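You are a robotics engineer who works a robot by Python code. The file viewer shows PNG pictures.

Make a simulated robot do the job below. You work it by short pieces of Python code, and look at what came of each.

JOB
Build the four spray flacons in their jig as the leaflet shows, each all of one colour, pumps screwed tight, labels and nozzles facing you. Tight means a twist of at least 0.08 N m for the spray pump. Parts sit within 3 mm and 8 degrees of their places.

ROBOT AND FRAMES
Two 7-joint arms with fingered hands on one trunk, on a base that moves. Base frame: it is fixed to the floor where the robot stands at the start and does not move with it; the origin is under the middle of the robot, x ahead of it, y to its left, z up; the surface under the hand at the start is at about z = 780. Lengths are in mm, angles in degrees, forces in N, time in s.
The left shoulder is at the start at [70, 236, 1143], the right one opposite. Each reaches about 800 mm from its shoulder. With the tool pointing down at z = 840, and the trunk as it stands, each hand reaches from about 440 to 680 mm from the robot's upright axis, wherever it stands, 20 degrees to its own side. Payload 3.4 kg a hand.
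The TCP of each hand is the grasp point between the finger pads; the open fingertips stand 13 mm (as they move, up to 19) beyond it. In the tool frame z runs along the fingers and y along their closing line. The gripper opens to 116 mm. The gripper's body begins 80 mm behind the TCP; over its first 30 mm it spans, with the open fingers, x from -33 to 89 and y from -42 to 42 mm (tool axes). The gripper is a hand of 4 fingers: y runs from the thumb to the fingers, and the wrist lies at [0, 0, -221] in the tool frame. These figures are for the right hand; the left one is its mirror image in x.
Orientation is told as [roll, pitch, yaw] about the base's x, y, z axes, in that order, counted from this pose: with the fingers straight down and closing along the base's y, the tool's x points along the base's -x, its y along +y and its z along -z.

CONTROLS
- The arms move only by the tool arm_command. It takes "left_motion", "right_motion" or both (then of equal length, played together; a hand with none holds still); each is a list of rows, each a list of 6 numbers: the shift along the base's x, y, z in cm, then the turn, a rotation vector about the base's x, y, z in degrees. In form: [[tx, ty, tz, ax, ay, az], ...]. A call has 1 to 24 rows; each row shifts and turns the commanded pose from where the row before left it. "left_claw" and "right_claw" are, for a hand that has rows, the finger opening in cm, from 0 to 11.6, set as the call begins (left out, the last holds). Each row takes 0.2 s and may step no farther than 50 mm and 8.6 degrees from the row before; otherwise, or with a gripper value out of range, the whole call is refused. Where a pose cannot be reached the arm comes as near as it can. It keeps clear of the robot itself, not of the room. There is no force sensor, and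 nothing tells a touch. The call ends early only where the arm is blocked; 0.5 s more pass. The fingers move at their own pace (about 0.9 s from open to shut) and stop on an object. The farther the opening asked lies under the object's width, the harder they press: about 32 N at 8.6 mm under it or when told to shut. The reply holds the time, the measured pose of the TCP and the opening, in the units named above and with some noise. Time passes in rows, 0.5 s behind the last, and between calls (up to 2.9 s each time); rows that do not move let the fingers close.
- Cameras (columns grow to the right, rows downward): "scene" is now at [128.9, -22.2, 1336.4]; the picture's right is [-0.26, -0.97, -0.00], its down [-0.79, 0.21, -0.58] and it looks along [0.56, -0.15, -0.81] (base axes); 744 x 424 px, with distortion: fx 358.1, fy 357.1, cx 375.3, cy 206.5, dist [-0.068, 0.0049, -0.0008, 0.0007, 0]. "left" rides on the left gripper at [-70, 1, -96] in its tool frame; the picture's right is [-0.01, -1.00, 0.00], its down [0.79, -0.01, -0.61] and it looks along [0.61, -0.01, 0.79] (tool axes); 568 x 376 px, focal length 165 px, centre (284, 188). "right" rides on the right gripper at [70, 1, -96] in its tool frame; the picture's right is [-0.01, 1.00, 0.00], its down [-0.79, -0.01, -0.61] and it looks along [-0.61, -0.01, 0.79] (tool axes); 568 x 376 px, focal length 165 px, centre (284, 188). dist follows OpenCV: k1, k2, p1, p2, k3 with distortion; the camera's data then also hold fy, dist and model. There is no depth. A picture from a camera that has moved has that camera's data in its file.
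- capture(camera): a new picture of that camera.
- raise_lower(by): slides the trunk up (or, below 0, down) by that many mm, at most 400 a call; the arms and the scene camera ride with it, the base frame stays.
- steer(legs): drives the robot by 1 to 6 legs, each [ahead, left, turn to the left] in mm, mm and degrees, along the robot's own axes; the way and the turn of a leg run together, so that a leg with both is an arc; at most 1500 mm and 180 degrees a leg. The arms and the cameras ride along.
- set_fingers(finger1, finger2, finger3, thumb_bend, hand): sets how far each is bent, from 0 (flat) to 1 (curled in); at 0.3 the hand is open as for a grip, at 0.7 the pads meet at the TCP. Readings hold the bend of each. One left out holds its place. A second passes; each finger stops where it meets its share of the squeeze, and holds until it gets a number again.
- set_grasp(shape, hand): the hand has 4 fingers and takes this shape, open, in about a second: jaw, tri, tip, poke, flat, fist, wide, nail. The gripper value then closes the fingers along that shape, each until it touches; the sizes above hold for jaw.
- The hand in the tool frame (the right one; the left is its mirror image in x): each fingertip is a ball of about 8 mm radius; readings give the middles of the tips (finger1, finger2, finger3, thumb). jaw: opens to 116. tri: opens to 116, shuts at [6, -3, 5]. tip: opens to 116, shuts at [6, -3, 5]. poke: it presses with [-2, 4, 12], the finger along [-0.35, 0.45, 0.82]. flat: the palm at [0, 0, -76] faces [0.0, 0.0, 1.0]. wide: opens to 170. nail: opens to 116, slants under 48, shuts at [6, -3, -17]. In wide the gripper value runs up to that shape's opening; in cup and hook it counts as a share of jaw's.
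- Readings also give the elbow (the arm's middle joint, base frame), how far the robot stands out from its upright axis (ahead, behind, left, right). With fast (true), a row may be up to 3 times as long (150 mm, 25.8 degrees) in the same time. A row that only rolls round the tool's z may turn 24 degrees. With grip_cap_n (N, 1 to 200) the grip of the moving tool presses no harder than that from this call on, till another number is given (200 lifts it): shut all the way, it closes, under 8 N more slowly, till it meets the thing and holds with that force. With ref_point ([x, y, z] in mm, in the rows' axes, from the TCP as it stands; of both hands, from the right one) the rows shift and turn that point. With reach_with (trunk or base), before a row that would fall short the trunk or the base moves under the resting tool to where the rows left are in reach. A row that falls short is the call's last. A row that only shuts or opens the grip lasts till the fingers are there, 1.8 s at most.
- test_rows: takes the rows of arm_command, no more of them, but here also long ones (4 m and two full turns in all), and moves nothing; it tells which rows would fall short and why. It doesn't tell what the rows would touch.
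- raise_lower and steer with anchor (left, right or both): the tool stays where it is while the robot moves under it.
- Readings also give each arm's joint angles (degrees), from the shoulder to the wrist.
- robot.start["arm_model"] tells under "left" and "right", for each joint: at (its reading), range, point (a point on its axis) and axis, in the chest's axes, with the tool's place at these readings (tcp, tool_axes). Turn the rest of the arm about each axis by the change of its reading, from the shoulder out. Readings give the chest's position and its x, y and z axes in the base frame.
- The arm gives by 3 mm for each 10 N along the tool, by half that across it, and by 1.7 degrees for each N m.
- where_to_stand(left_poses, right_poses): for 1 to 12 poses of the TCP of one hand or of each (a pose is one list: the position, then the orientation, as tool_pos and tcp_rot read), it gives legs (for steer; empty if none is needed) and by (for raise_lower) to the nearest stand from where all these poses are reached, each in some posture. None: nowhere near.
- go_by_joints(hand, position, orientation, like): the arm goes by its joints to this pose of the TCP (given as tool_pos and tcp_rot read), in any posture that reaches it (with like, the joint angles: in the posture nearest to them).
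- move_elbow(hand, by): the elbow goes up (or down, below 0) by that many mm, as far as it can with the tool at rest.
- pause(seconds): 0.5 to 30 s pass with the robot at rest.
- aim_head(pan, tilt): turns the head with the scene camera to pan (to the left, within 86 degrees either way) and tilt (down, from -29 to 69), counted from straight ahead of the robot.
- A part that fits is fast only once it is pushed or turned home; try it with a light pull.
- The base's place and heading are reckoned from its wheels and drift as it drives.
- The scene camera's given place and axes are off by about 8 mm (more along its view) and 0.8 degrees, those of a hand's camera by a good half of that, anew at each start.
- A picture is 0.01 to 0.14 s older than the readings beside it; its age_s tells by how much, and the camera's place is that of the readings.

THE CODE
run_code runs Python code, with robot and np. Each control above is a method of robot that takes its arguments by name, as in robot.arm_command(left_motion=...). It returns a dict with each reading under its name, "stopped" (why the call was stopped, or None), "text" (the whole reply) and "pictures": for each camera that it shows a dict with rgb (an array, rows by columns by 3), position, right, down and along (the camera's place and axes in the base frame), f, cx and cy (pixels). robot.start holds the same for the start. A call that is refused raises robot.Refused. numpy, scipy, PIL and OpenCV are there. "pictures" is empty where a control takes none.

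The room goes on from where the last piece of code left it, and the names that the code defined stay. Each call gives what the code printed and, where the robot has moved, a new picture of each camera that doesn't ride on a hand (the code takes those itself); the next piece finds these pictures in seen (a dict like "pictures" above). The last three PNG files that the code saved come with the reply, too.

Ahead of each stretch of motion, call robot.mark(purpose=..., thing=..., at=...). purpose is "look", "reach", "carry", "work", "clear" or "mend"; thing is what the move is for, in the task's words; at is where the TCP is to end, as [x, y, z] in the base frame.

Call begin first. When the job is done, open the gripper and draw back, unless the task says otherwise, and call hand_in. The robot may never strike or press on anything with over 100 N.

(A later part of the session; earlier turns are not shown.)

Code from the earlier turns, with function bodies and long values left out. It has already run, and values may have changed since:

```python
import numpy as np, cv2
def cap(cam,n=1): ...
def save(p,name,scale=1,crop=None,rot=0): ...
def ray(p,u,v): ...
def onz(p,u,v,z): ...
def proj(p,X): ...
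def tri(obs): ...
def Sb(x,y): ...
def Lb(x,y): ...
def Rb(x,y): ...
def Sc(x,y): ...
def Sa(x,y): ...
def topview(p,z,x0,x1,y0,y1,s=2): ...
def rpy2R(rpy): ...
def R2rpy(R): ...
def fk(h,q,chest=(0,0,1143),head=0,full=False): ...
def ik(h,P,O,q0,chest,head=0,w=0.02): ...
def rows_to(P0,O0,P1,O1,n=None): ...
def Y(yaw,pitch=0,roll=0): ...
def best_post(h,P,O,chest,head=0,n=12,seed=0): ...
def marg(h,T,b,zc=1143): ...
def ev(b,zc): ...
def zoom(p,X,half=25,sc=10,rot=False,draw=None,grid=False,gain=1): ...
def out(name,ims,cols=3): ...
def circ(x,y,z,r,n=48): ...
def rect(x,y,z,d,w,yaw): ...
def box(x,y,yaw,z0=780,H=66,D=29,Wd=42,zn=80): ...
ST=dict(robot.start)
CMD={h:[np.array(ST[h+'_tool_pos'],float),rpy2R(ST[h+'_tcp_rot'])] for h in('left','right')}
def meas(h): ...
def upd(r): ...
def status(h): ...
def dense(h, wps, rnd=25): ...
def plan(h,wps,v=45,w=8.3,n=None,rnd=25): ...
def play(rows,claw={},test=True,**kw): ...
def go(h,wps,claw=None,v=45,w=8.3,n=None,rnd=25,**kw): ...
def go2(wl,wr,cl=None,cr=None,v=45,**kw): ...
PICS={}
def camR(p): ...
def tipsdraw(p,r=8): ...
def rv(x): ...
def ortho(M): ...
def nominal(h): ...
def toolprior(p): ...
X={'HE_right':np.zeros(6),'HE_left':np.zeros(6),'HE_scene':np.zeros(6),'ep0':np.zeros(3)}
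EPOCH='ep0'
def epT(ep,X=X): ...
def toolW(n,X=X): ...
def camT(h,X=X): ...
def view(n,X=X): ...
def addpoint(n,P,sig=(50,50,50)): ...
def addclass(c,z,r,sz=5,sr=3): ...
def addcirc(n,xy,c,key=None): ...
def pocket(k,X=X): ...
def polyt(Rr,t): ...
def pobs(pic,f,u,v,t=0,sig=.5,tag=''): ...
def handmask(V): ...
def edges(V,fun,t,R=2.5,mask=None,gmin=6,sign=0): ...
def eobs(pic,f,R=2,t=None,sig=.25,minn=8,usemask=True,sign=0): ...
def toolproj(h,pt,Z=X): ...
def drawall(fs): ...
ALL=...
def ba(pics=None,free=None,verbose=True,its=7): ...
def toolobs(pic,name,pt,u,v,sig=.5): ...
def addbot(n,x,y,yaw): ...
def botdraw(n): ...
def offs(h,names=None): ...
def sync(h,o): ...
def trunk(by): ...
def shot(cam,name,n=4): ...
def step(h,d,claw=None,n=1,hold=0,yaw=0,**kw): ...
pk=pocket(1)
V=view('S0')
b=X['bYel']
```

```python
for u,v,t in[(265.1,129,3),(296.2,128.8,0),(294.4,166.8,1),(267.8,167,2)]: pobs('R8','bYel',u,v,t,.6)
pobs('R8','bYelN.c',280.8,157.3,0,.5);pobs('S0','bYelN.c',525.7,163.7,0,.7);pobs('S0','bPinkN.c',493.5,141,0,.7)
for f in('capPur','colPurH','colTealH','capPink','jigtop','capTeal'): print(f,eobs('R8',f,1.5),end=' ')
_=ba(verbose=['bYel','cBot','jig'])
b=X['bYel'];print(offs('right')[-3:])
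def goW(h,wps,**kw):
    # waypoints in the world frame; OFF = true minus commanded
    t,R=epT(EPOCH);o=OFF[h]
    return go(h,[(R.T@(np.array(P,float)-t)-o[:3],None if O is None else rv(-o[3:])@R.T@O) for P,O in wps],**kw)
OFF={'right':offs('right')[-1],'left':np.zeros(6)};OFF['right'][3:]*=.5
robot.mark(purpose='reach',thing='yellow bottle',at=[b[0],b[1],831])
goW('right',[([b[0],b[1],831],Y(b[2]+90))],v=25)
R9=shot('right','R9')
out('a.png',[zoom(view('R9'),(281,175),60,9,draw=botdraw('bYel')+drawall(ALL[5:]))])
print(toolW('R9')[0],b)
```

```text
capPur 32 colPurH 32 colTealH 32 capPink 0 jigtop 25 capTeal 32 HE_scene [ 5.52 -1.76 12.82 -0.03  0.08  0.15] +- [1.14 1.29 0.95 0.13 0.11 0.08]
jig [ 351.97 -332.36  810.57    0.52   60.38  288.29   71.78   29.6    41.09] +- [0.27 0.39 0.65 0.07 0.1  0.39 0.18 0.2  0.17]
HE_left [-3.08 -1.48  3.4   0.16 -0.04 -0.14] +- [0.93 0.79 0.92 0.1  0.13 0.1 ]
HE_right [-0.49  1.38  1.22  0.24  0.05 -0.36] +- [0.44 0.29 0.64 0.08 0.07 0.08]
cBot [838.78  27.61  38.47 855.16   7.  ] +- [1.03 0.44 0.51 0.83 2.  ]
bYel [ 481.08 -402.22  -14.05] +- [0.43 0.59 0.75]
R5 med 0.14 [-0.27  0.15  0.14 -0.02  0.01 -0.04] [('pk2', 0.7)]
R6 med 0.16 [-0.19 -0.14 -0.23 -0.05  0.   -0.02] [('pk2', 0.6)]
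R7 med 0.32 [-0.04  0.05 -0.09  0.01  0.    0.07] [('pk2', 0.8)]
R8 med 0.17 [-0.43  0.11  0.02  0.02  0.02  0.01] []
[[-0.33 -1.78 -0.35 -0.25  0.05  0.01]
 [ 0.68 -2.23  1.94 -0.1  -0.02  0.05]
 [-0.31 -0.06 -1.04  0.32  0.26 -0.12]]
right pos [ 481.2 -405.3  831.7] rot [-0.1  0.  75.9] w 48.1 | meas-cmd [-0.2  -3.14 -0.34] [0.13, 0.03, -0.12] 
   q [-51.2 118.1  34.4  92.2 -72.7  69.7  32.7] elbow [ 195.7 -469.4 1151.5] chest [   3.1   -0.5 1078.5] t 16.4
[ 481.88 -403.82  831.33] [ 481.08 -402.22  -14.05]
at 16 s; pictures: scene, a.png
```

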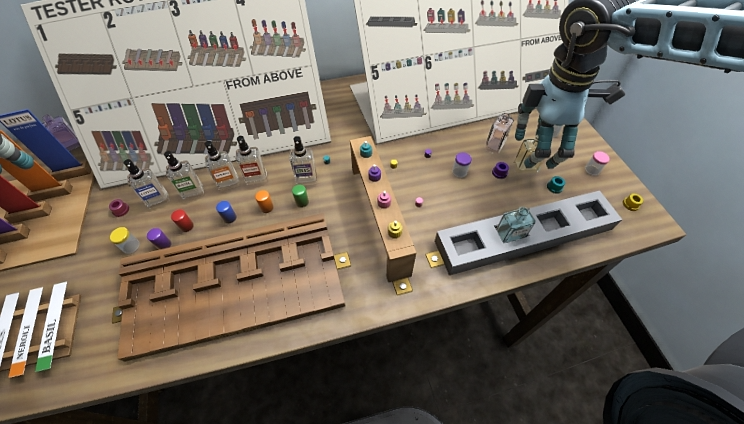

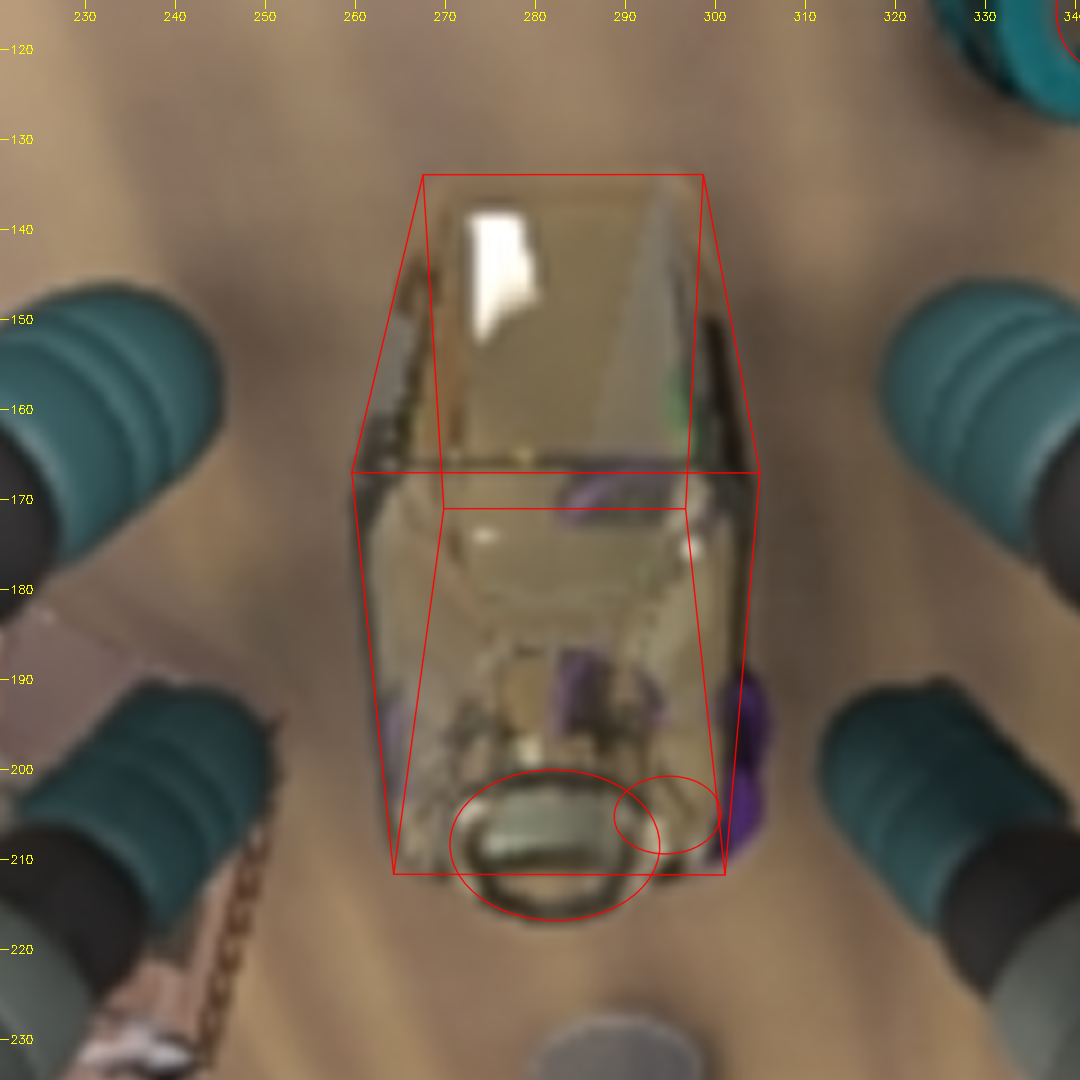

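```python
step('right',[-.6,1.8,0],claw=0,n=1,hold=3,grip_cap_n=14)
pk=pocket(2);jy=X['jig'][3]
robot.mark(purpose='carry',thing='yellow bottle',at=[pk[0],pk[1],838])
OFF['right']=np.array([-.4,-1,-.8,0,0,0])
goW('right',[([480,-402,890],None),([pk[0]+10,pk[1]-3,890],Y(90+jy)),([pk[0],pk[1],870],None)],v=45)
print(ST['right_fingertips'])
R10=shot('right','R10')
eobs('R10','jigtop',2);eobs('R10','pk3',2,sig=.5)
_=ba(verbose=['jig']);print(toolW('R10')[0],pocket(2))
out('a.png',[zoom(view('R10'),(281,170),60,9,draw=drawall(ALL[:5]))])
```

```text
right pos [ 479.8 -402.5  831. ] rot [-0.2  0.  75.9] w 21.1 | meas-cmd [-1.   -2.14 -1.04] [0.11, -0.06, -0.12] 
   q [-51.1 118.1  34.3  92.6 -72.8  69.6  33.1] elbow [ 195.7 -469.4 1151.5] chest [   3.    -0.4 1078.5] t 17.8
   tips [[19.4, 21.5, 5.1], [-19.3, 20.5, 5.1], [-19.0, -19.2, 5.2], [18.5, -18.8, 4.6]] bend [0.61, 0.62, 0.62, 0.63]
right pos [ 350.8 -368.4  869.3] rot [-0.1  0.2 90.7] w 22.3 | meas-cmd [-1.89 -1.15 -1.5 ] [-0.2, -0.1, 0.18] 
   q [-25.4  82.   30.9 127.2 -92.7  98.5  32.6] elbow [  84.1 -509.9 1045.2] chest [   2.    -0.3 1079.4] t 19.6
[[19.3, 19.6, 4.6], [-18.8, 18.0, 3.6], [-19.6, -16.8, 4.0], [19.3, -18.2, 3.7]]
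HE_scene [ 5.41 -1.82 12.69 -0.03  0.1   0.15] +- [1.14 1.29 0.94 0.13 0.1  0.08]
jig [ 351.88 -332.42  810.67    0.51   60.38  288.36   71.83   29.5    41.09] +- [0.26 0.38 0.64 0.07 0.1  0.39 0.16 0.19 0.16]
HE_left [-3.03 -1.5   3.3   0.17 -0.05 -0.13] +- [0.93 0.78 0.91 0.1  0.13 0.1 ]
HE_right [-0.42  1.45  1.09  0.25  0.07 -0.32] +- [0.43 0.28 0.63 0.08 0.06 0.08]
R6 med 0.12 [-0.26 -0.11 -0.22 -0.04  0.01 -0.01] [('pk2', 0.6)]
R7 med 0.31 [-0.05  0.07 -0.05  0.01 -0.    0.06] [('pk2', 0.8)]
R8 med 0.18 [-0.5   0.08  0.01  0.03  0.02  0.03] []
R10 med 0.11 [ 0.28 -0.06 -0.12 -0.03 -0.01 -0.08] []
[ 351.79 -367.62  869.35] [ 352.2  -368.33  810.67]
at 20 s; pictures: scene, a.png
```

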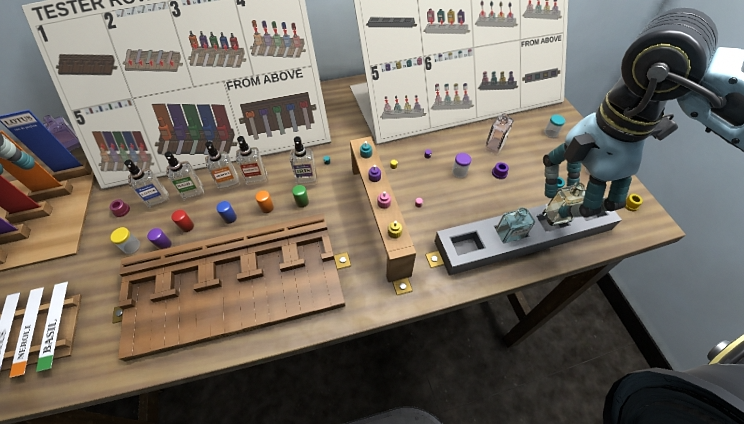

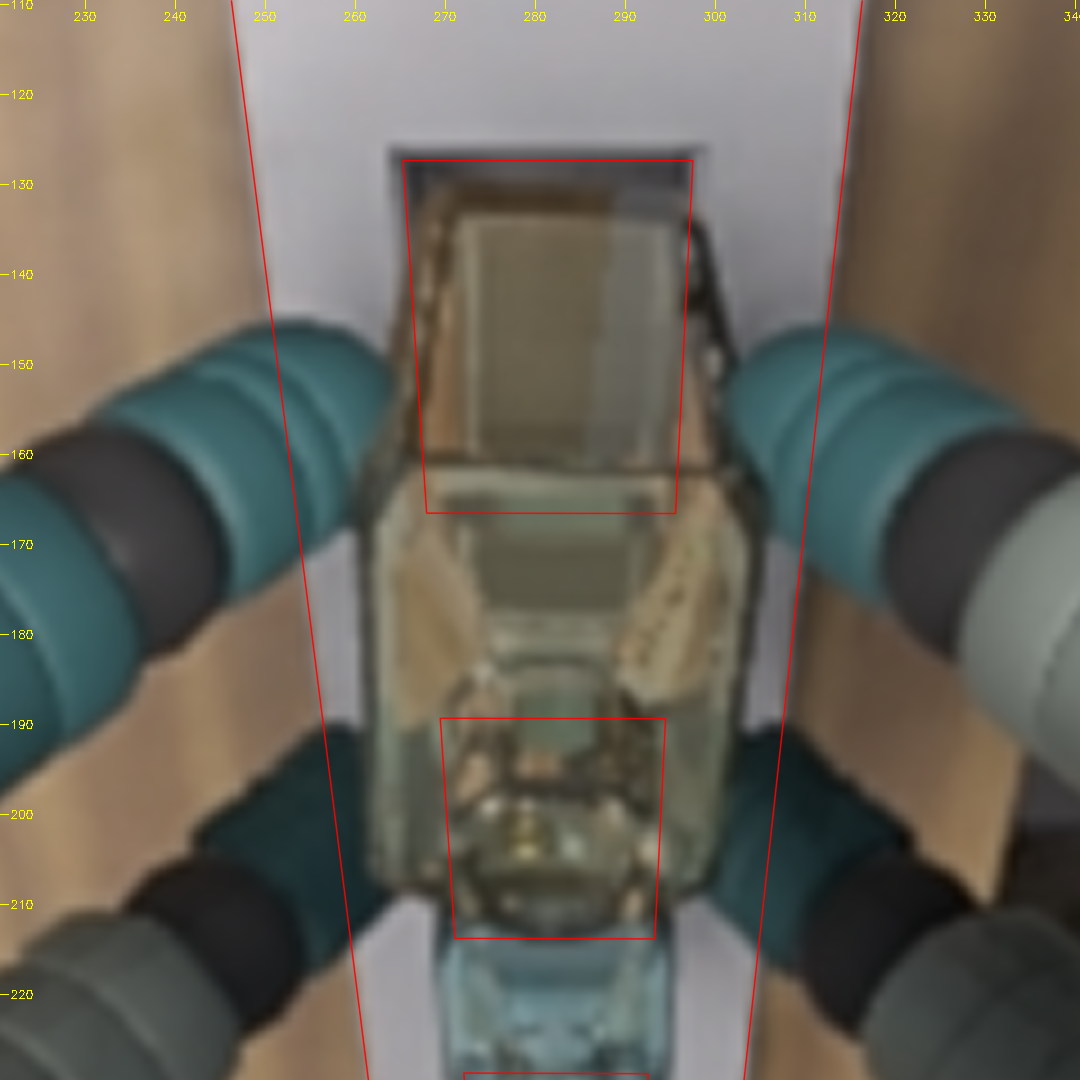

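```python
robot.mark(purpose='carry',thing='yellow bottle',at=[352.5,-364.5,838])
step('right',[.7,3.4,-6.5],n=2,yaw=3.0)
R11=shot('right','R11');S11=shot('scene','S11')
eobs('R11','jigtop',2);eobs('R11','pk3',2,sig=.5)
_=ba(verbose=['jig']);print(toolW('R11')[0],R2rpy(toolW('R11')[1]),pocket(2))
out('a.png',[zoom(view('R11'),(281,165),50,9,draw=drawall(ALL[:5])),zoom(view('S11'),(pk[0],pk[1],830),37,12,draw=drawall(ALL[:5]))])
```

```text
right pos [ 352.1 -365.2  862.6] rot [ 0.4  0.1 93.5] w 22.3 | meas-cmd [-1.29 -1.35 -1.7 ] [-0.12, 0.39, -0.02] 
   q [-25.8  83.7  29.3 127.1 -92.6  96.4  30.5] elbow [  85.3 -509.6 1052.4] chest [   2.    -0.3 1079.4] t 20.3
   tips [[19.3, 19.6, 4.6], [-18.8, 18.0, 3.6], [-19.6, -16.8, 4.0], [19.3, -18.2, 3.7]] bend [0.62, 0.64, 0.64, 0.63]
HE_scene [ 5.31 -1.88 12.6  -0.03  0.11  0.16] +- [1.14 1.29 0.93 0.13 0.1  0.08]
jig [ 351.84 -332.48  810.71    0.5    60.36  288.42   71.89   29.41   41.09] +- [0.25 0.37 0.64 0.07 0.1  0.38 0.15 0.17 0.15]
HE_left [-3.   -1.5   3.23  0.17 -0.05 -0.12] +- [0.93 0.78 0.9  0.1  0.13 0.1 ]
HE_right [-0.34  1.48  1.    0.26  0.06 -0.31] +- [0.42 0.28 0.62 0.08 0.06 0.07]
R7 med 0.29 [-0.06  0.07 -0.06  0.01  0.    0.05] [('pk2', 0.9)]
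R8 med 0.18 [-0.54  0.05 -0.01  0.03  0.02  0.03] []
R10 med 0.11 [ 0.23 -0.12 -0.15 -0.03 -0.01 -0.08] []
R11 med 0.16 [ 0.21  0.12  0.19 -0.02 -0.   -0.  ] []
[ 352.9  -364.24  862.99] [ 0.32  0.19 93.46] [ 352.15 -368.42  810.71]
at 20 s; pictures: scene, a.png
```

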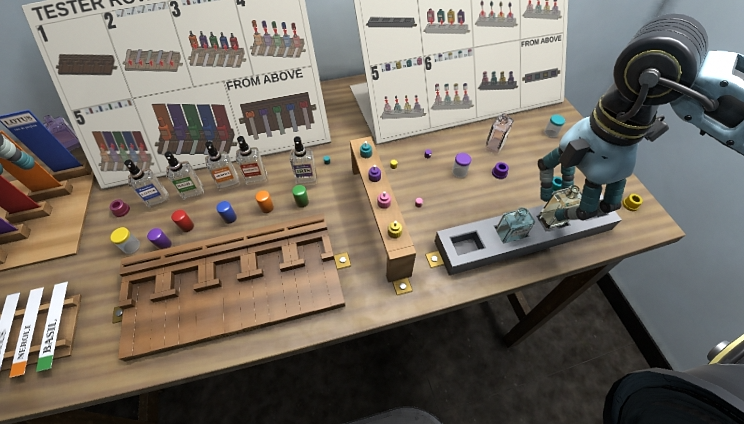

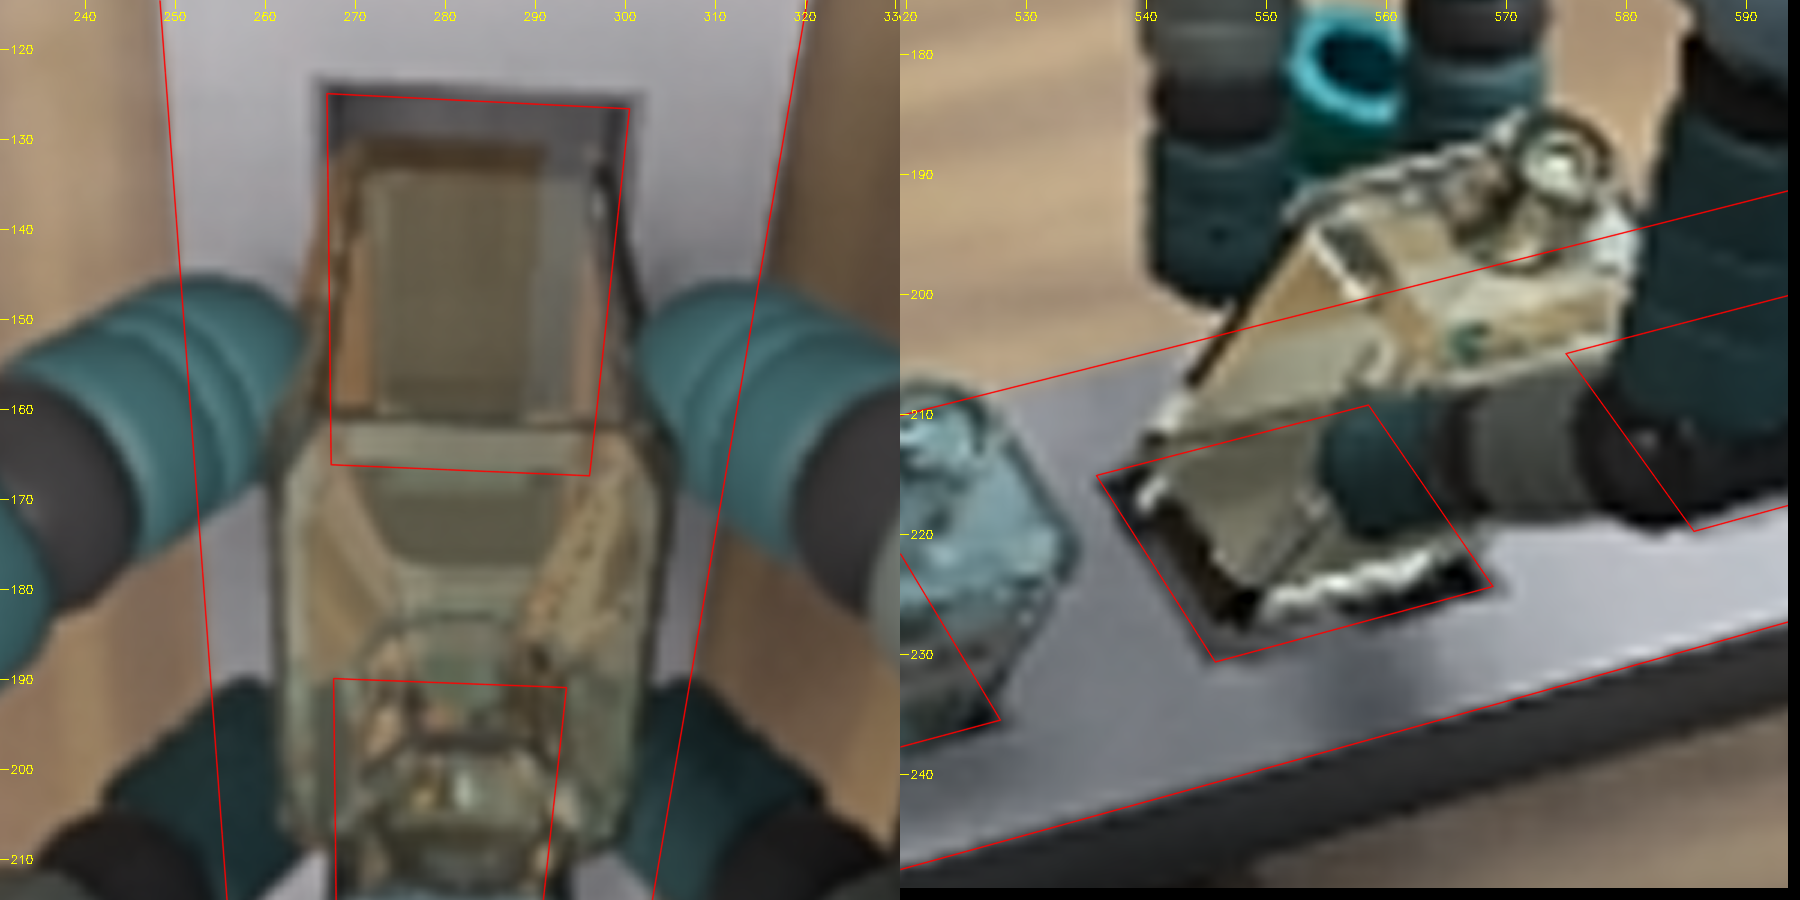

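```python
P=CMD['right'][0]
go('right',[(P+[-.2,-.4,-28],None)],v=9)
R12=shot('right','R12');S12=shot('scene','S12')
eobs('R12','jigtop',2);eobs('R12','pk3',2,sig=.5)
_=ba(verbose=['jig']);print(toolW('R12')[0],R2rpy(toolW('R12')[1]),pocket(2))
out('a.png',[zoom(view('R12'),(281,170),50,9,draw=drawall(ALL[:5])),zoom(view('S12'),(pk[0],pk[1],830),37,12,draw=box(pk[0],pk[1],.4,787.3,58.5,27,38,75))])
```

```text
right pos [ 352.8 -367.3  837.6] rot [ 0.1  0.3 93.5] w 22.3 | meas-cmd [-0.39 -3.05  1.3 ] [-0.31, 0.08, -0.02] 
   q [-27.7  82.7  26.4 126.9 -96.2  92.9  29.9] elbow [  84.7 -510.7 1050.4] chest [   1.6    0.2 1079.6] t 21.6
HE_scene [ 5.26 -1.85 12.6  -0.03  0.11  0.15] +- [1.14 1.28 0.92 0.13 0.1  0.08]
jig [ 351.87 -332.49  810.65    0.51   60.37  288.47   71.95   29.34   41.06] +- [0.24 0.36 0.63 0.07 0.09 0.38 0.15 0.15 0.15]
HE_left [-3.   -1.43  3.27  0.18 -0.05 -0.13] +- [0.93 0.77 0.89 0.1  0.13 0.1 ]
HE_right [-0.35  1.46  1.02  0.26  0.06 -0.31] +- [0.41 0.28 0.61 0.08 0.06 0.07]
R8 med 0.18 [-0.51  0.01 -0.02  0.03  0.02  0.03] []
R10 med 0.10 [ 0.25 -0.23 -0.16 -0.03 -0.01 -0.08] []
R11 med 0.15 [ 0.24  0.01  0.19 -0.02 -0.01 -0.  ] []
R12 med 0.14 [-0.14  0.44  0.11  0.    0.01 -0.02] []
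[ 352.68 -365.44  837.67] [ 0.15  0.26 93.45] [ 352.19 -368.47  810.65]
at 22 s; pictures: scene, a.png
```

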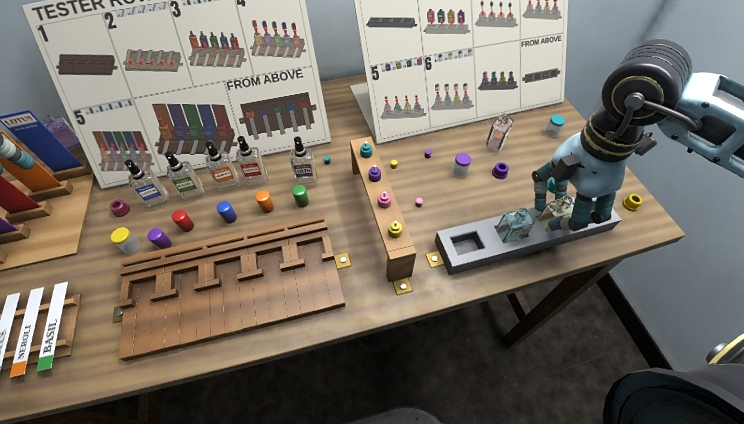

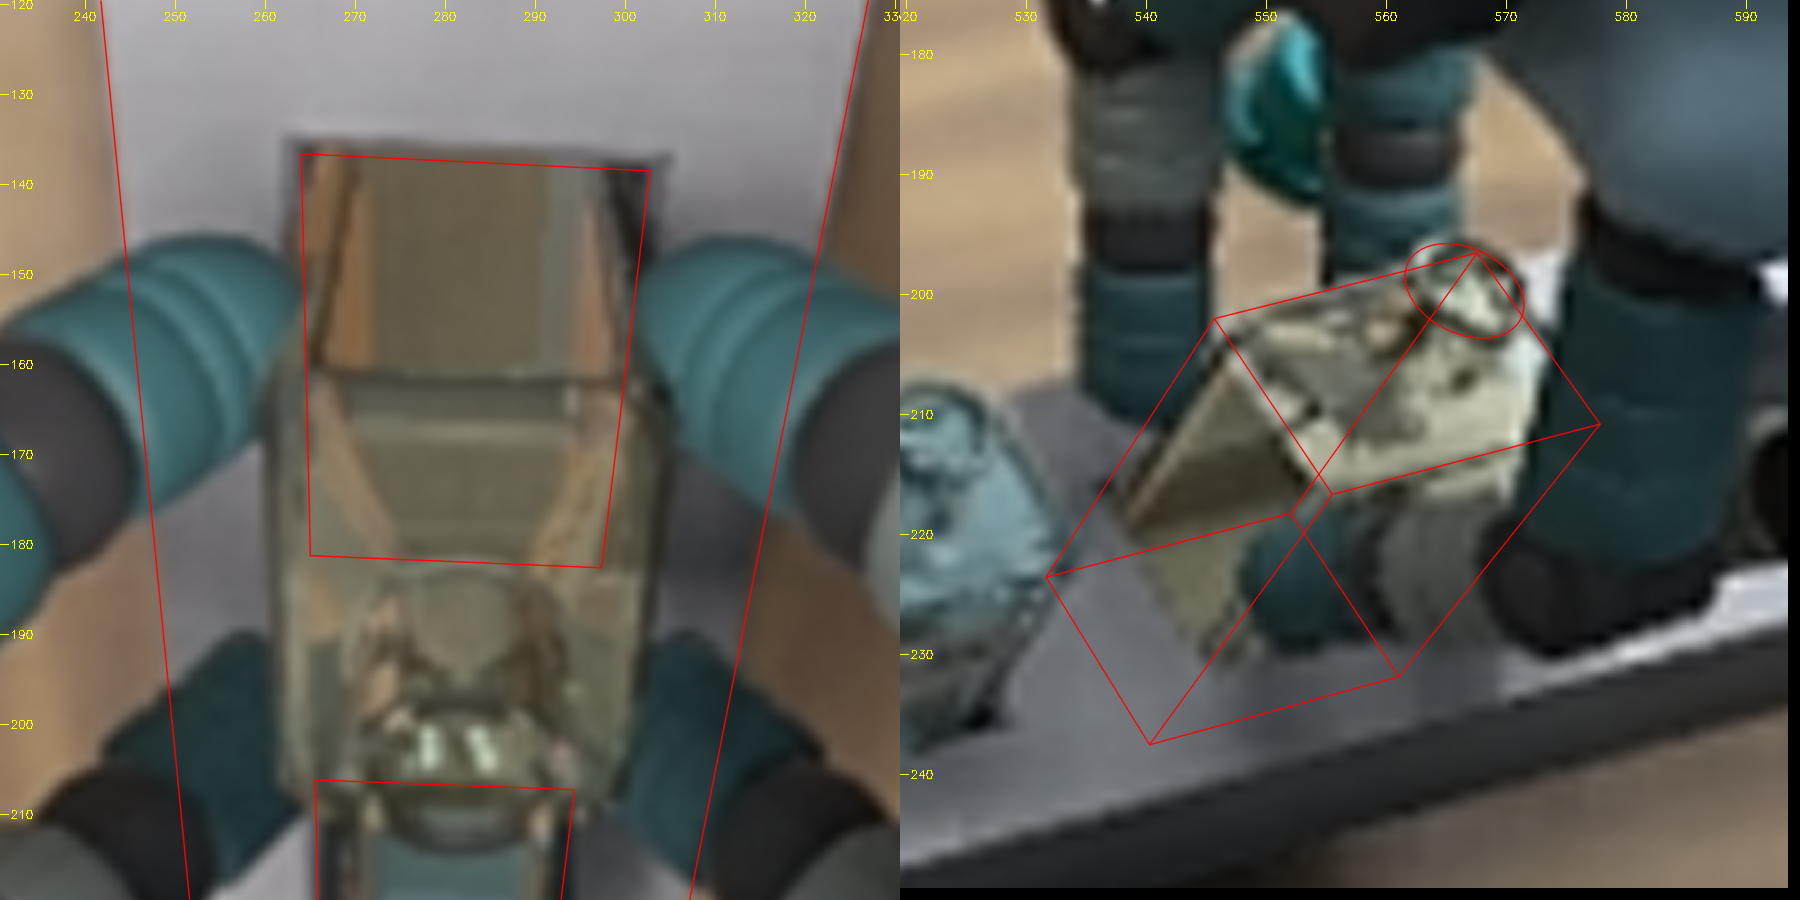

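```python
print('leaf1 TL',tri([(view('S1'),48.3,42.7),(view('R0'),567.5-77/2.5,375.5-181/2.5)]))
print('leaf1 TR',tri([(view('S1'),303.5,0),(view('L1'),1120/2.5,805/2.5)]))
print('leaf1 BL',onz(view('S1'),120.5,208.7,781),onz(view('L1'),987/2.5,210/2.5,781),'back foot',onz(view('L1'),1230/2.5,212/2.5,781))
print('leaf2 BL,BR',onz(view('R0'),*Rb(465,688)[1:],781),onz(view('R0'),*Rb(1195,660)[1:],781))
print('lotus TR',tri([(view('S1'),55,139.5),(view('L1'),1325/2.5,153/2.5)]), 'TL',[onz(view('S1'),25.3,145.8,z) for z in(900,920)])
print('purple neck',onz(view('S1'),69.5,142.3,855))
V=view('R8');print(onz(V,227,196.5,855))
b=X['bPink']
robot.mark(purpose='clear',thing='yellow bottle',at=[352,-366,895])
step('right',[0,-1,2],claw=46,n=1,hold=0)
robot.mark(purpose='reach',thing='pink bottle',at=[b[0],b[1],831])
goW('right',[([352.5,-366,900],None),([b[0]-1,b[1],890],Y(b[2]+90))],claw=48)
R13=shot('right','R13');S13=shot('scene','S13')
out('a.png',[zoom(view('R13'),(281,150),60,9,draw=botdraw('bPink')+drawall(ALL[5:]))])
```

```text
leaf1 TL (array([ 783.56,  346.78, 1043.57]), [np.float64(0.06035342850941518), np.float64(0.060353428509374904)])
leaf1 TR (array([ 784.33,  -74.33, 1044.6 ]), [np.float64(0.4780401145712266), np.float64(0.4780401145713659)])
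leaf1 BL [634.14 347.37 781.  ] [636.46 342.34 781.  ] back foot [825.28 342.9  781.  ]
leaf2 BL,BR [ 611.19 -157.32  781.  ] [ 632.75 -580.25  781.  ]
lotus TR (array([675.83, 377.36, 937.31]), [np.float64(1.6969806639887814), np.float64(1.6969806639886076)]) TL [array([724.26, 469.72, 900.  ]), array([696.7 , 446.41, 920.  ])]
purple neck [768.03 427.81 855.  ]
[ 548.37 -371.59  855.  ]
right pos [ 352.8 -367.5  837.9] rot [ 0.2  0.2 93.5] w 34.9 | meas-cmd [-0.39 -2.25 -0.4 ] [-0.21, 0.19, -0.02] 
   q [-27.6  82.3  26.6 126.9 -96.3  93.2  29.7] elbow [  82.6 -508.7 1044.4] chest [   2.    -0.3 1079.3] t 22.4
   tips [[19.2, 27.2, 4.6], [-19.6, 25.4, 4.6], [-18.4, -25.1, 5.1], [18.5, -25.5, 4.4]] bend [0.57, 0.59, 0.59, 0.58]
right pos [ 547.2 -372.6  890.7] rot [  0.   -0.2 139.9] w 47.8 | meas-cmd [-1.34 -2.54 -0.1 ] [0.13, 0.15, -0.1] 
   q [-56.5 133.   42.2  74.4 -61.9  76.5 -35.5] elbow [ 248.6 -423.7 1171. ] chest [   2.1   -0.2 1077.6] t 24.8
at 25 s; pictures: scene, a.png
```

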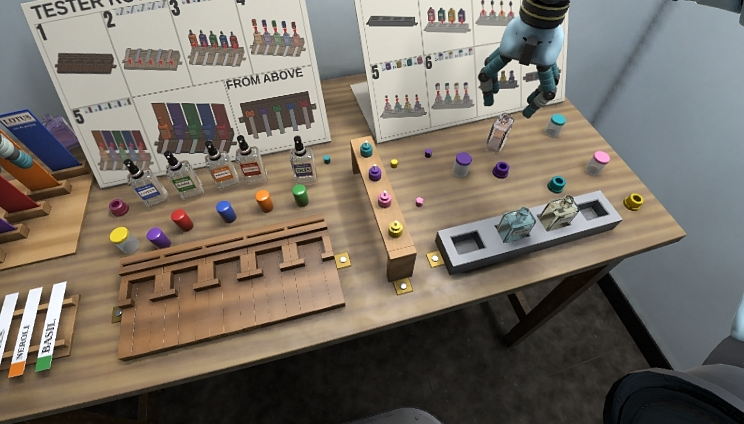

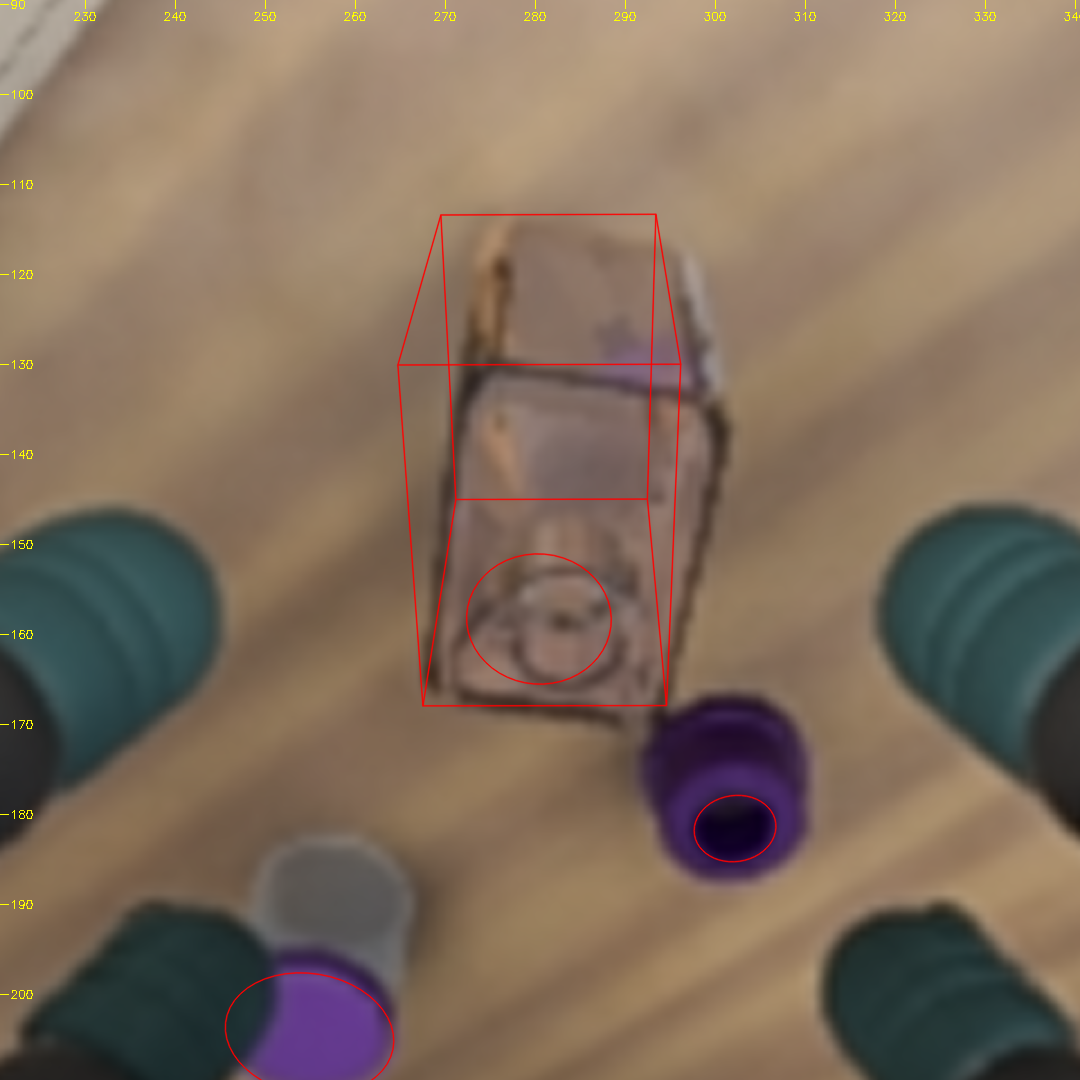

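```python
for u,v,t in[(271.2,129.3,3),(302.3,133.3,0),(293.8,171,1),(267.3,166.8,2)]: pobs('R13','bPink',u,v,t,.6)
pobs('R13','bPinkN.c',283.3,159.3,0,.5)
for f in('capPur','colPurH','colTealH','capPink','jigtop','capTeal','actPur'): print(f,eobs('R13',f,1.5),end=' ')
_=ba(verbose=['bPink','cBot','jig'])
b=X['bPink'];OFF['right']=offs('right')[-1]+[0,-1,.3,0,0,0];print(OFF)
robot.mark(purpose='reach',thing='pink bottle',at=[b[0],b[1],831])
goW('right',[([b[0],b[1],831],Y(b[2]+90))],v=25)
R14=shot('right','R14')
out('a.png',[zoom(view('R14'),(281,175),60,9,draw=botdraw('bPink')+drawall(ALL[5:]))])
print(toolW('R14')[0],b)
```

```text
capPur 18 colPurH 32 colTealH 0 capPink 32 jigtop 26 capTeal 32 actPur 0 HE_scene [ 5.06 -1.55 12.75 -0.01  0.12  0.15] +- [1.08 1.2  0.9  0.12 0.1  0.08]
jig [ 351.93 -332.42  810.41    0.52   60.41  288.55   71.93   29.36   41.09] +- [0.22 0.32 0.58 0.06 0.09 0.35 0.15 0.15 0.15]
HE_left [-3.07 -1.33  3.47  0.18 -0.06 -0.14] +- [0.9  0.74 0.84 0.1  0.13 0.09]
HE_right [-0.54  1.46  1.15  0.28  0.09 -0.33] +- [0.36 0.26 0.57 0.07 0.05 0.07]
cBot [838.96  27.58  38.6  855.11   7.  ] +- [0.92 0.36 0.41 0.74 2.  ]
bPink [ 546.48 -372.25   41.19] +- [0.44 0.49 0.73]
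R10 med 0.10 [ 0.27 -0.24 -0.15 -0.03 -0.01 -0.08] []
R11 med 0.15 [ 0.27 -0.    0.19 -0.02 -0.01 -0.  ] []
R12 med 0.14 [-0.1   0.41  0.1   0.    0.01 -0.02] []
R13 med 0.25 [-0.24  0.09  0.05  0.01 -0.03  0.04] [('capTeal', 0.8)]
{'right': array([-1.72, -1.59, -0.59,  0.14,  0.12, -0.09]), 'left': array([0., 0., 0., 0., 0., 0.])}
right pos [ 546.3 -372.4  830.2] rot [ -0.1   0.2 131.3] w 47.8 | meas-cmd [-1.9  -1.74 -1.39] [0.05, -0.09, 0.01] 
   q [-63.2 133.1  41.3  74.9 -63.9  68.7 -25.9] elbow [ 257.9 -422.1 1150.1] chest [   2.6   -0.4 1078.1] t 26.1
[ 547.35 -371.76  830.86] [ 546.48 -372.25   41.19]
at 26 s; pictures: scene, a.png
```

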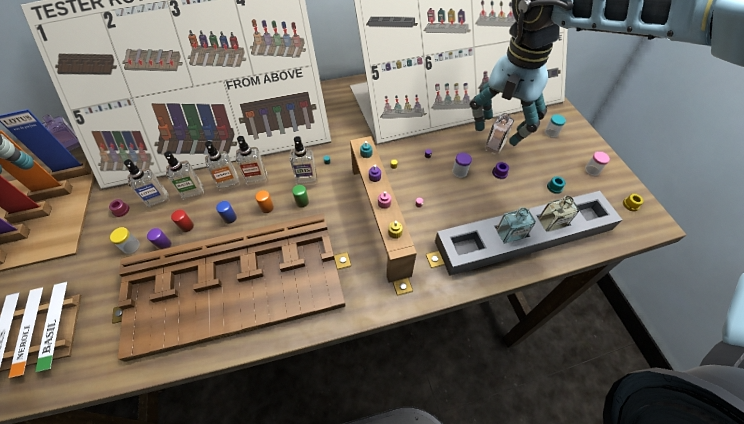

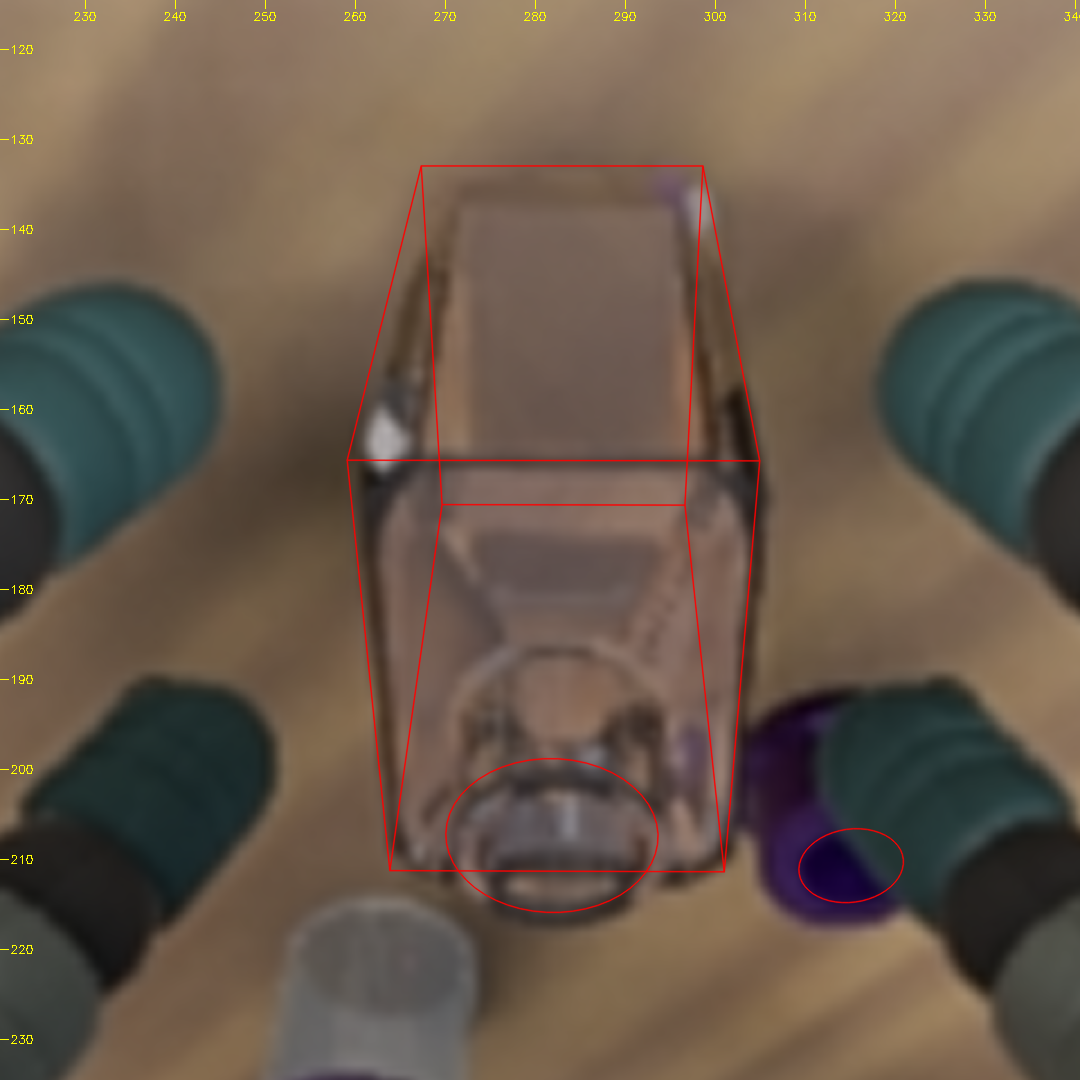

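```python
step('right',[-.8,-.7,0],claw=0,n=1,hold=3,grip_cap_n=9)
pk=pocket(0);jy=X['jig'][3]
robot.mark(purpose='carry',thing='pink bottle',at=[pk[0],pk[1],838])
OFF['right']=np.array([-.6,-.5,-1,0,0,0])
goW('right',[([544,-370,892],None),([420,-240,892],Y(96)),([pk[0]+5,pk[1],885],Y(90+jy)),([pk[0],pk[1],868],None)],v=45)
print(ST['right_fingertips'])
R15=shot('right','R15');S15=shot('scene','S15')
eobs('R15','jigtop',2);eobs('R15','actPink',1.5)
_=ba(verbose=['jig']);print(toolW('R15')[0],pocket(0))
out('a.png',[zoom(view('R15'),(281,170),55,9,draw=drawall(ALL[:5])),zoom(view('S15'),(pk[0],pk[1],830),37,12,draw=drawall(ALL[:5]))])
```

```text
right pos [ 545.2 -373.9  831.1] rot [ -0.1   0.3 131.3] w 22.4 | meas-cmd [-2.2  -2.54 -0.49] [-0.02, -0.16, 0.01] 
   q [-62.9 132.8  41.2  75.3 -64.   68.7 -25.8] elbow [ 256.7 -422.6 1147.6] chest [   2.5   -0.3 1078.1] t 27.4
   tips [[19.0, 21.6, 4.4], [-19.0, 20.3, 4.7], [-19.2, -19.7, 5.0], [19.3, -19.2, 4.9]] bend [0.61, 0.61, 0.61, 0.62]
right pos [ 350.  -225.5  870.6] rot [-0.2  0.1 90.4] w 23.7 | meas-cmd [-1.55 -1.48  1.6 ] [-0.1, -0.2, -0.12] 
   q [-29.8 126.3  28.8 134.6 -71.3  64.5  58.2] elbow [ 177.6 -447.5 1213.8] chest [   2.1    0.2 1077.7] t 29.6
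[[19.2, 18.8, 4.3], [-19.0, 19.3, 4.0], [-19.1, -19.3, 3.8], [18.4, -17.7, 4.0]]
HE_scene [ 5.2  -1.4  12.73 -0.    0.11  0.14] +- [1.06 1.2  0.89 0.12 0.1  0.08]
jig [ 351.92 -332.46  810.35    0.53   60.4   288.55   71.92   29.36   41.09] +- [0.22 0.32 0.58 0.06 0.09 0.34 0.14 0.15 0.14]
HE_left [-3.02 -1.32  3.49  0.18 -0.06 -0.15] +- [0.9  0.73 0.84 0.1  0.13 0.09]
HE_right [-0.54  1.45  1.14  0.29  0.09 -0.34] +- [0.35 0.26 0.57 0.07 0.05 0.06]
R11 med 0.15 [ 0.25 -0.02  0.14 -0.02 -0.01 -0.  ] []
R12 med 0.14 [-0.12  0.4   0.04  0.    0.01 -0.02] []
R13 med 0.25 [-0.25  0.08  0.03  0.   -0.03  0.04] [('capTeal', 0.8)]
R15 med 0.13 [ 0.3   0.16  0.47 -0.   -0.01  0.  ] []
[ 350.71 -224.77  870.8 ] [ 350.91 -224.58  810.35]
at 30 s; pictures: scene, a.png
```

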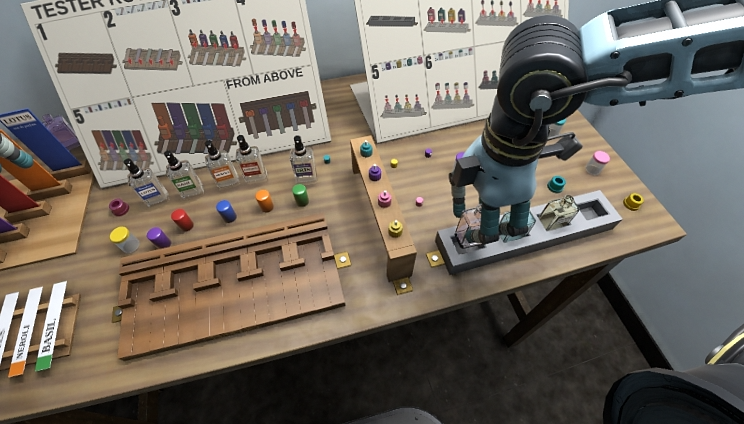

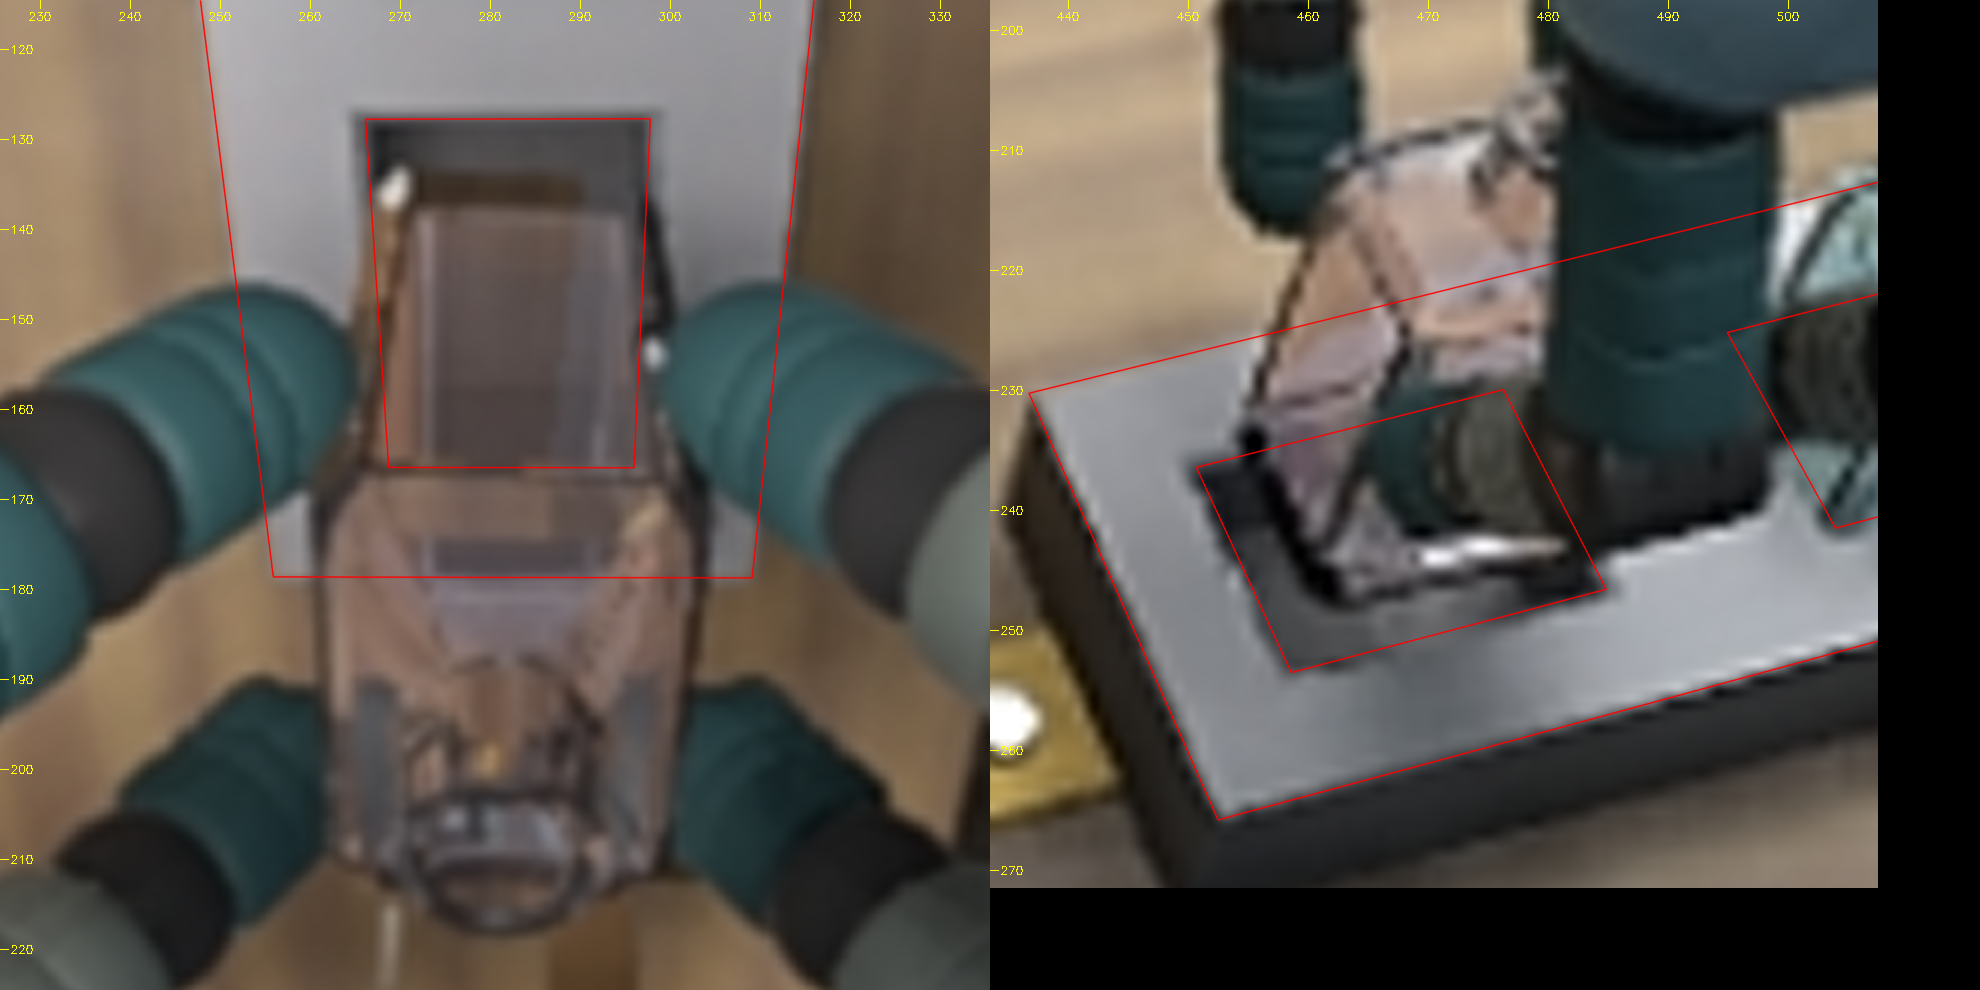

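```python
P=CMD['right'][0]
go('right',[(P+[.8,.3,-8],rv([0,0,1.8])@CMD['right'][1]),(P+[.8,.3,-35.5],None)],v=9,rnd=0)
R16=shot('right','R16');S16=shot('scene','S16')
eobs('R16','jigtop',2)
_=ba(verbose=['jig']);print(toolW('R16')[0],R2rpy(toolW('R16')[1]),pocket(0))
out('a.png',[zoom(view('R16'),(281,170),50,9,draw=drawall(ALL[:5])),zoom(view('S16'),(pk[0],pk[1],830),37,12,draw=box(pk[0],pk[1],.4,787.3,58.5,27,38,75))])
```

```text
right pos [ 351.9 -225.8  836.7] rot [-0.3  0.  92.2] w 24.2 | meas-cmd [-0.45 -2.08  3.2 ] [0.01, -0.3, -0.12] 
   q [-35.7 128.8  27.2 133.8 -76.2  58.8  58.7] elbow [ 197.9 -441.8 1211.6] chest [   1.5   -0.2 1077.7] t 30.9
HE_scene [ 4.96 -1.49 12.75 -0.01  0.12  0.15] +- [1.05 1.2  0.89 0.12 0.1  0.08]
jig [ 351.92 -332.42  810.38    0.52   60.39  288.61   71.95   29.36   41.09] +- [0.22 0.32 0.57 0.06 0.09 0.34 0.14 0.15 0.14]
HE_left [-3.02 -1.28  3.49  0.19 -0.07 -0.14] +- [0.9  0.73 0.84 0.1  0.13 0.09]
HE_right [-0.51  1.5   1.12  0.29  0.09 -0.32] +- [0.35 0.26 0.57 0.07 0.05 0.06]
R12 med 0.15 [-0.1   0.42  0.02  0.01  0.   -0.01] []
R13 med 0.25 [-0.24  0.07  0.03  0.   -0.03  0.04] [('capTeal', 0.8)]
R15 med 0.13 [ 0.35  0.21  0.47 -0.   -0.01  0.  ] []
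R16 med 0.10 [-0.39 -0.35  0.07 -0.02  0.01 -0.05] []
[ 351.63 -224.75  836.94] [-0.19  0.08 92.09] [ 350.94 -224.5   810.38]
at 31 s; pictures: scene, a.png
```

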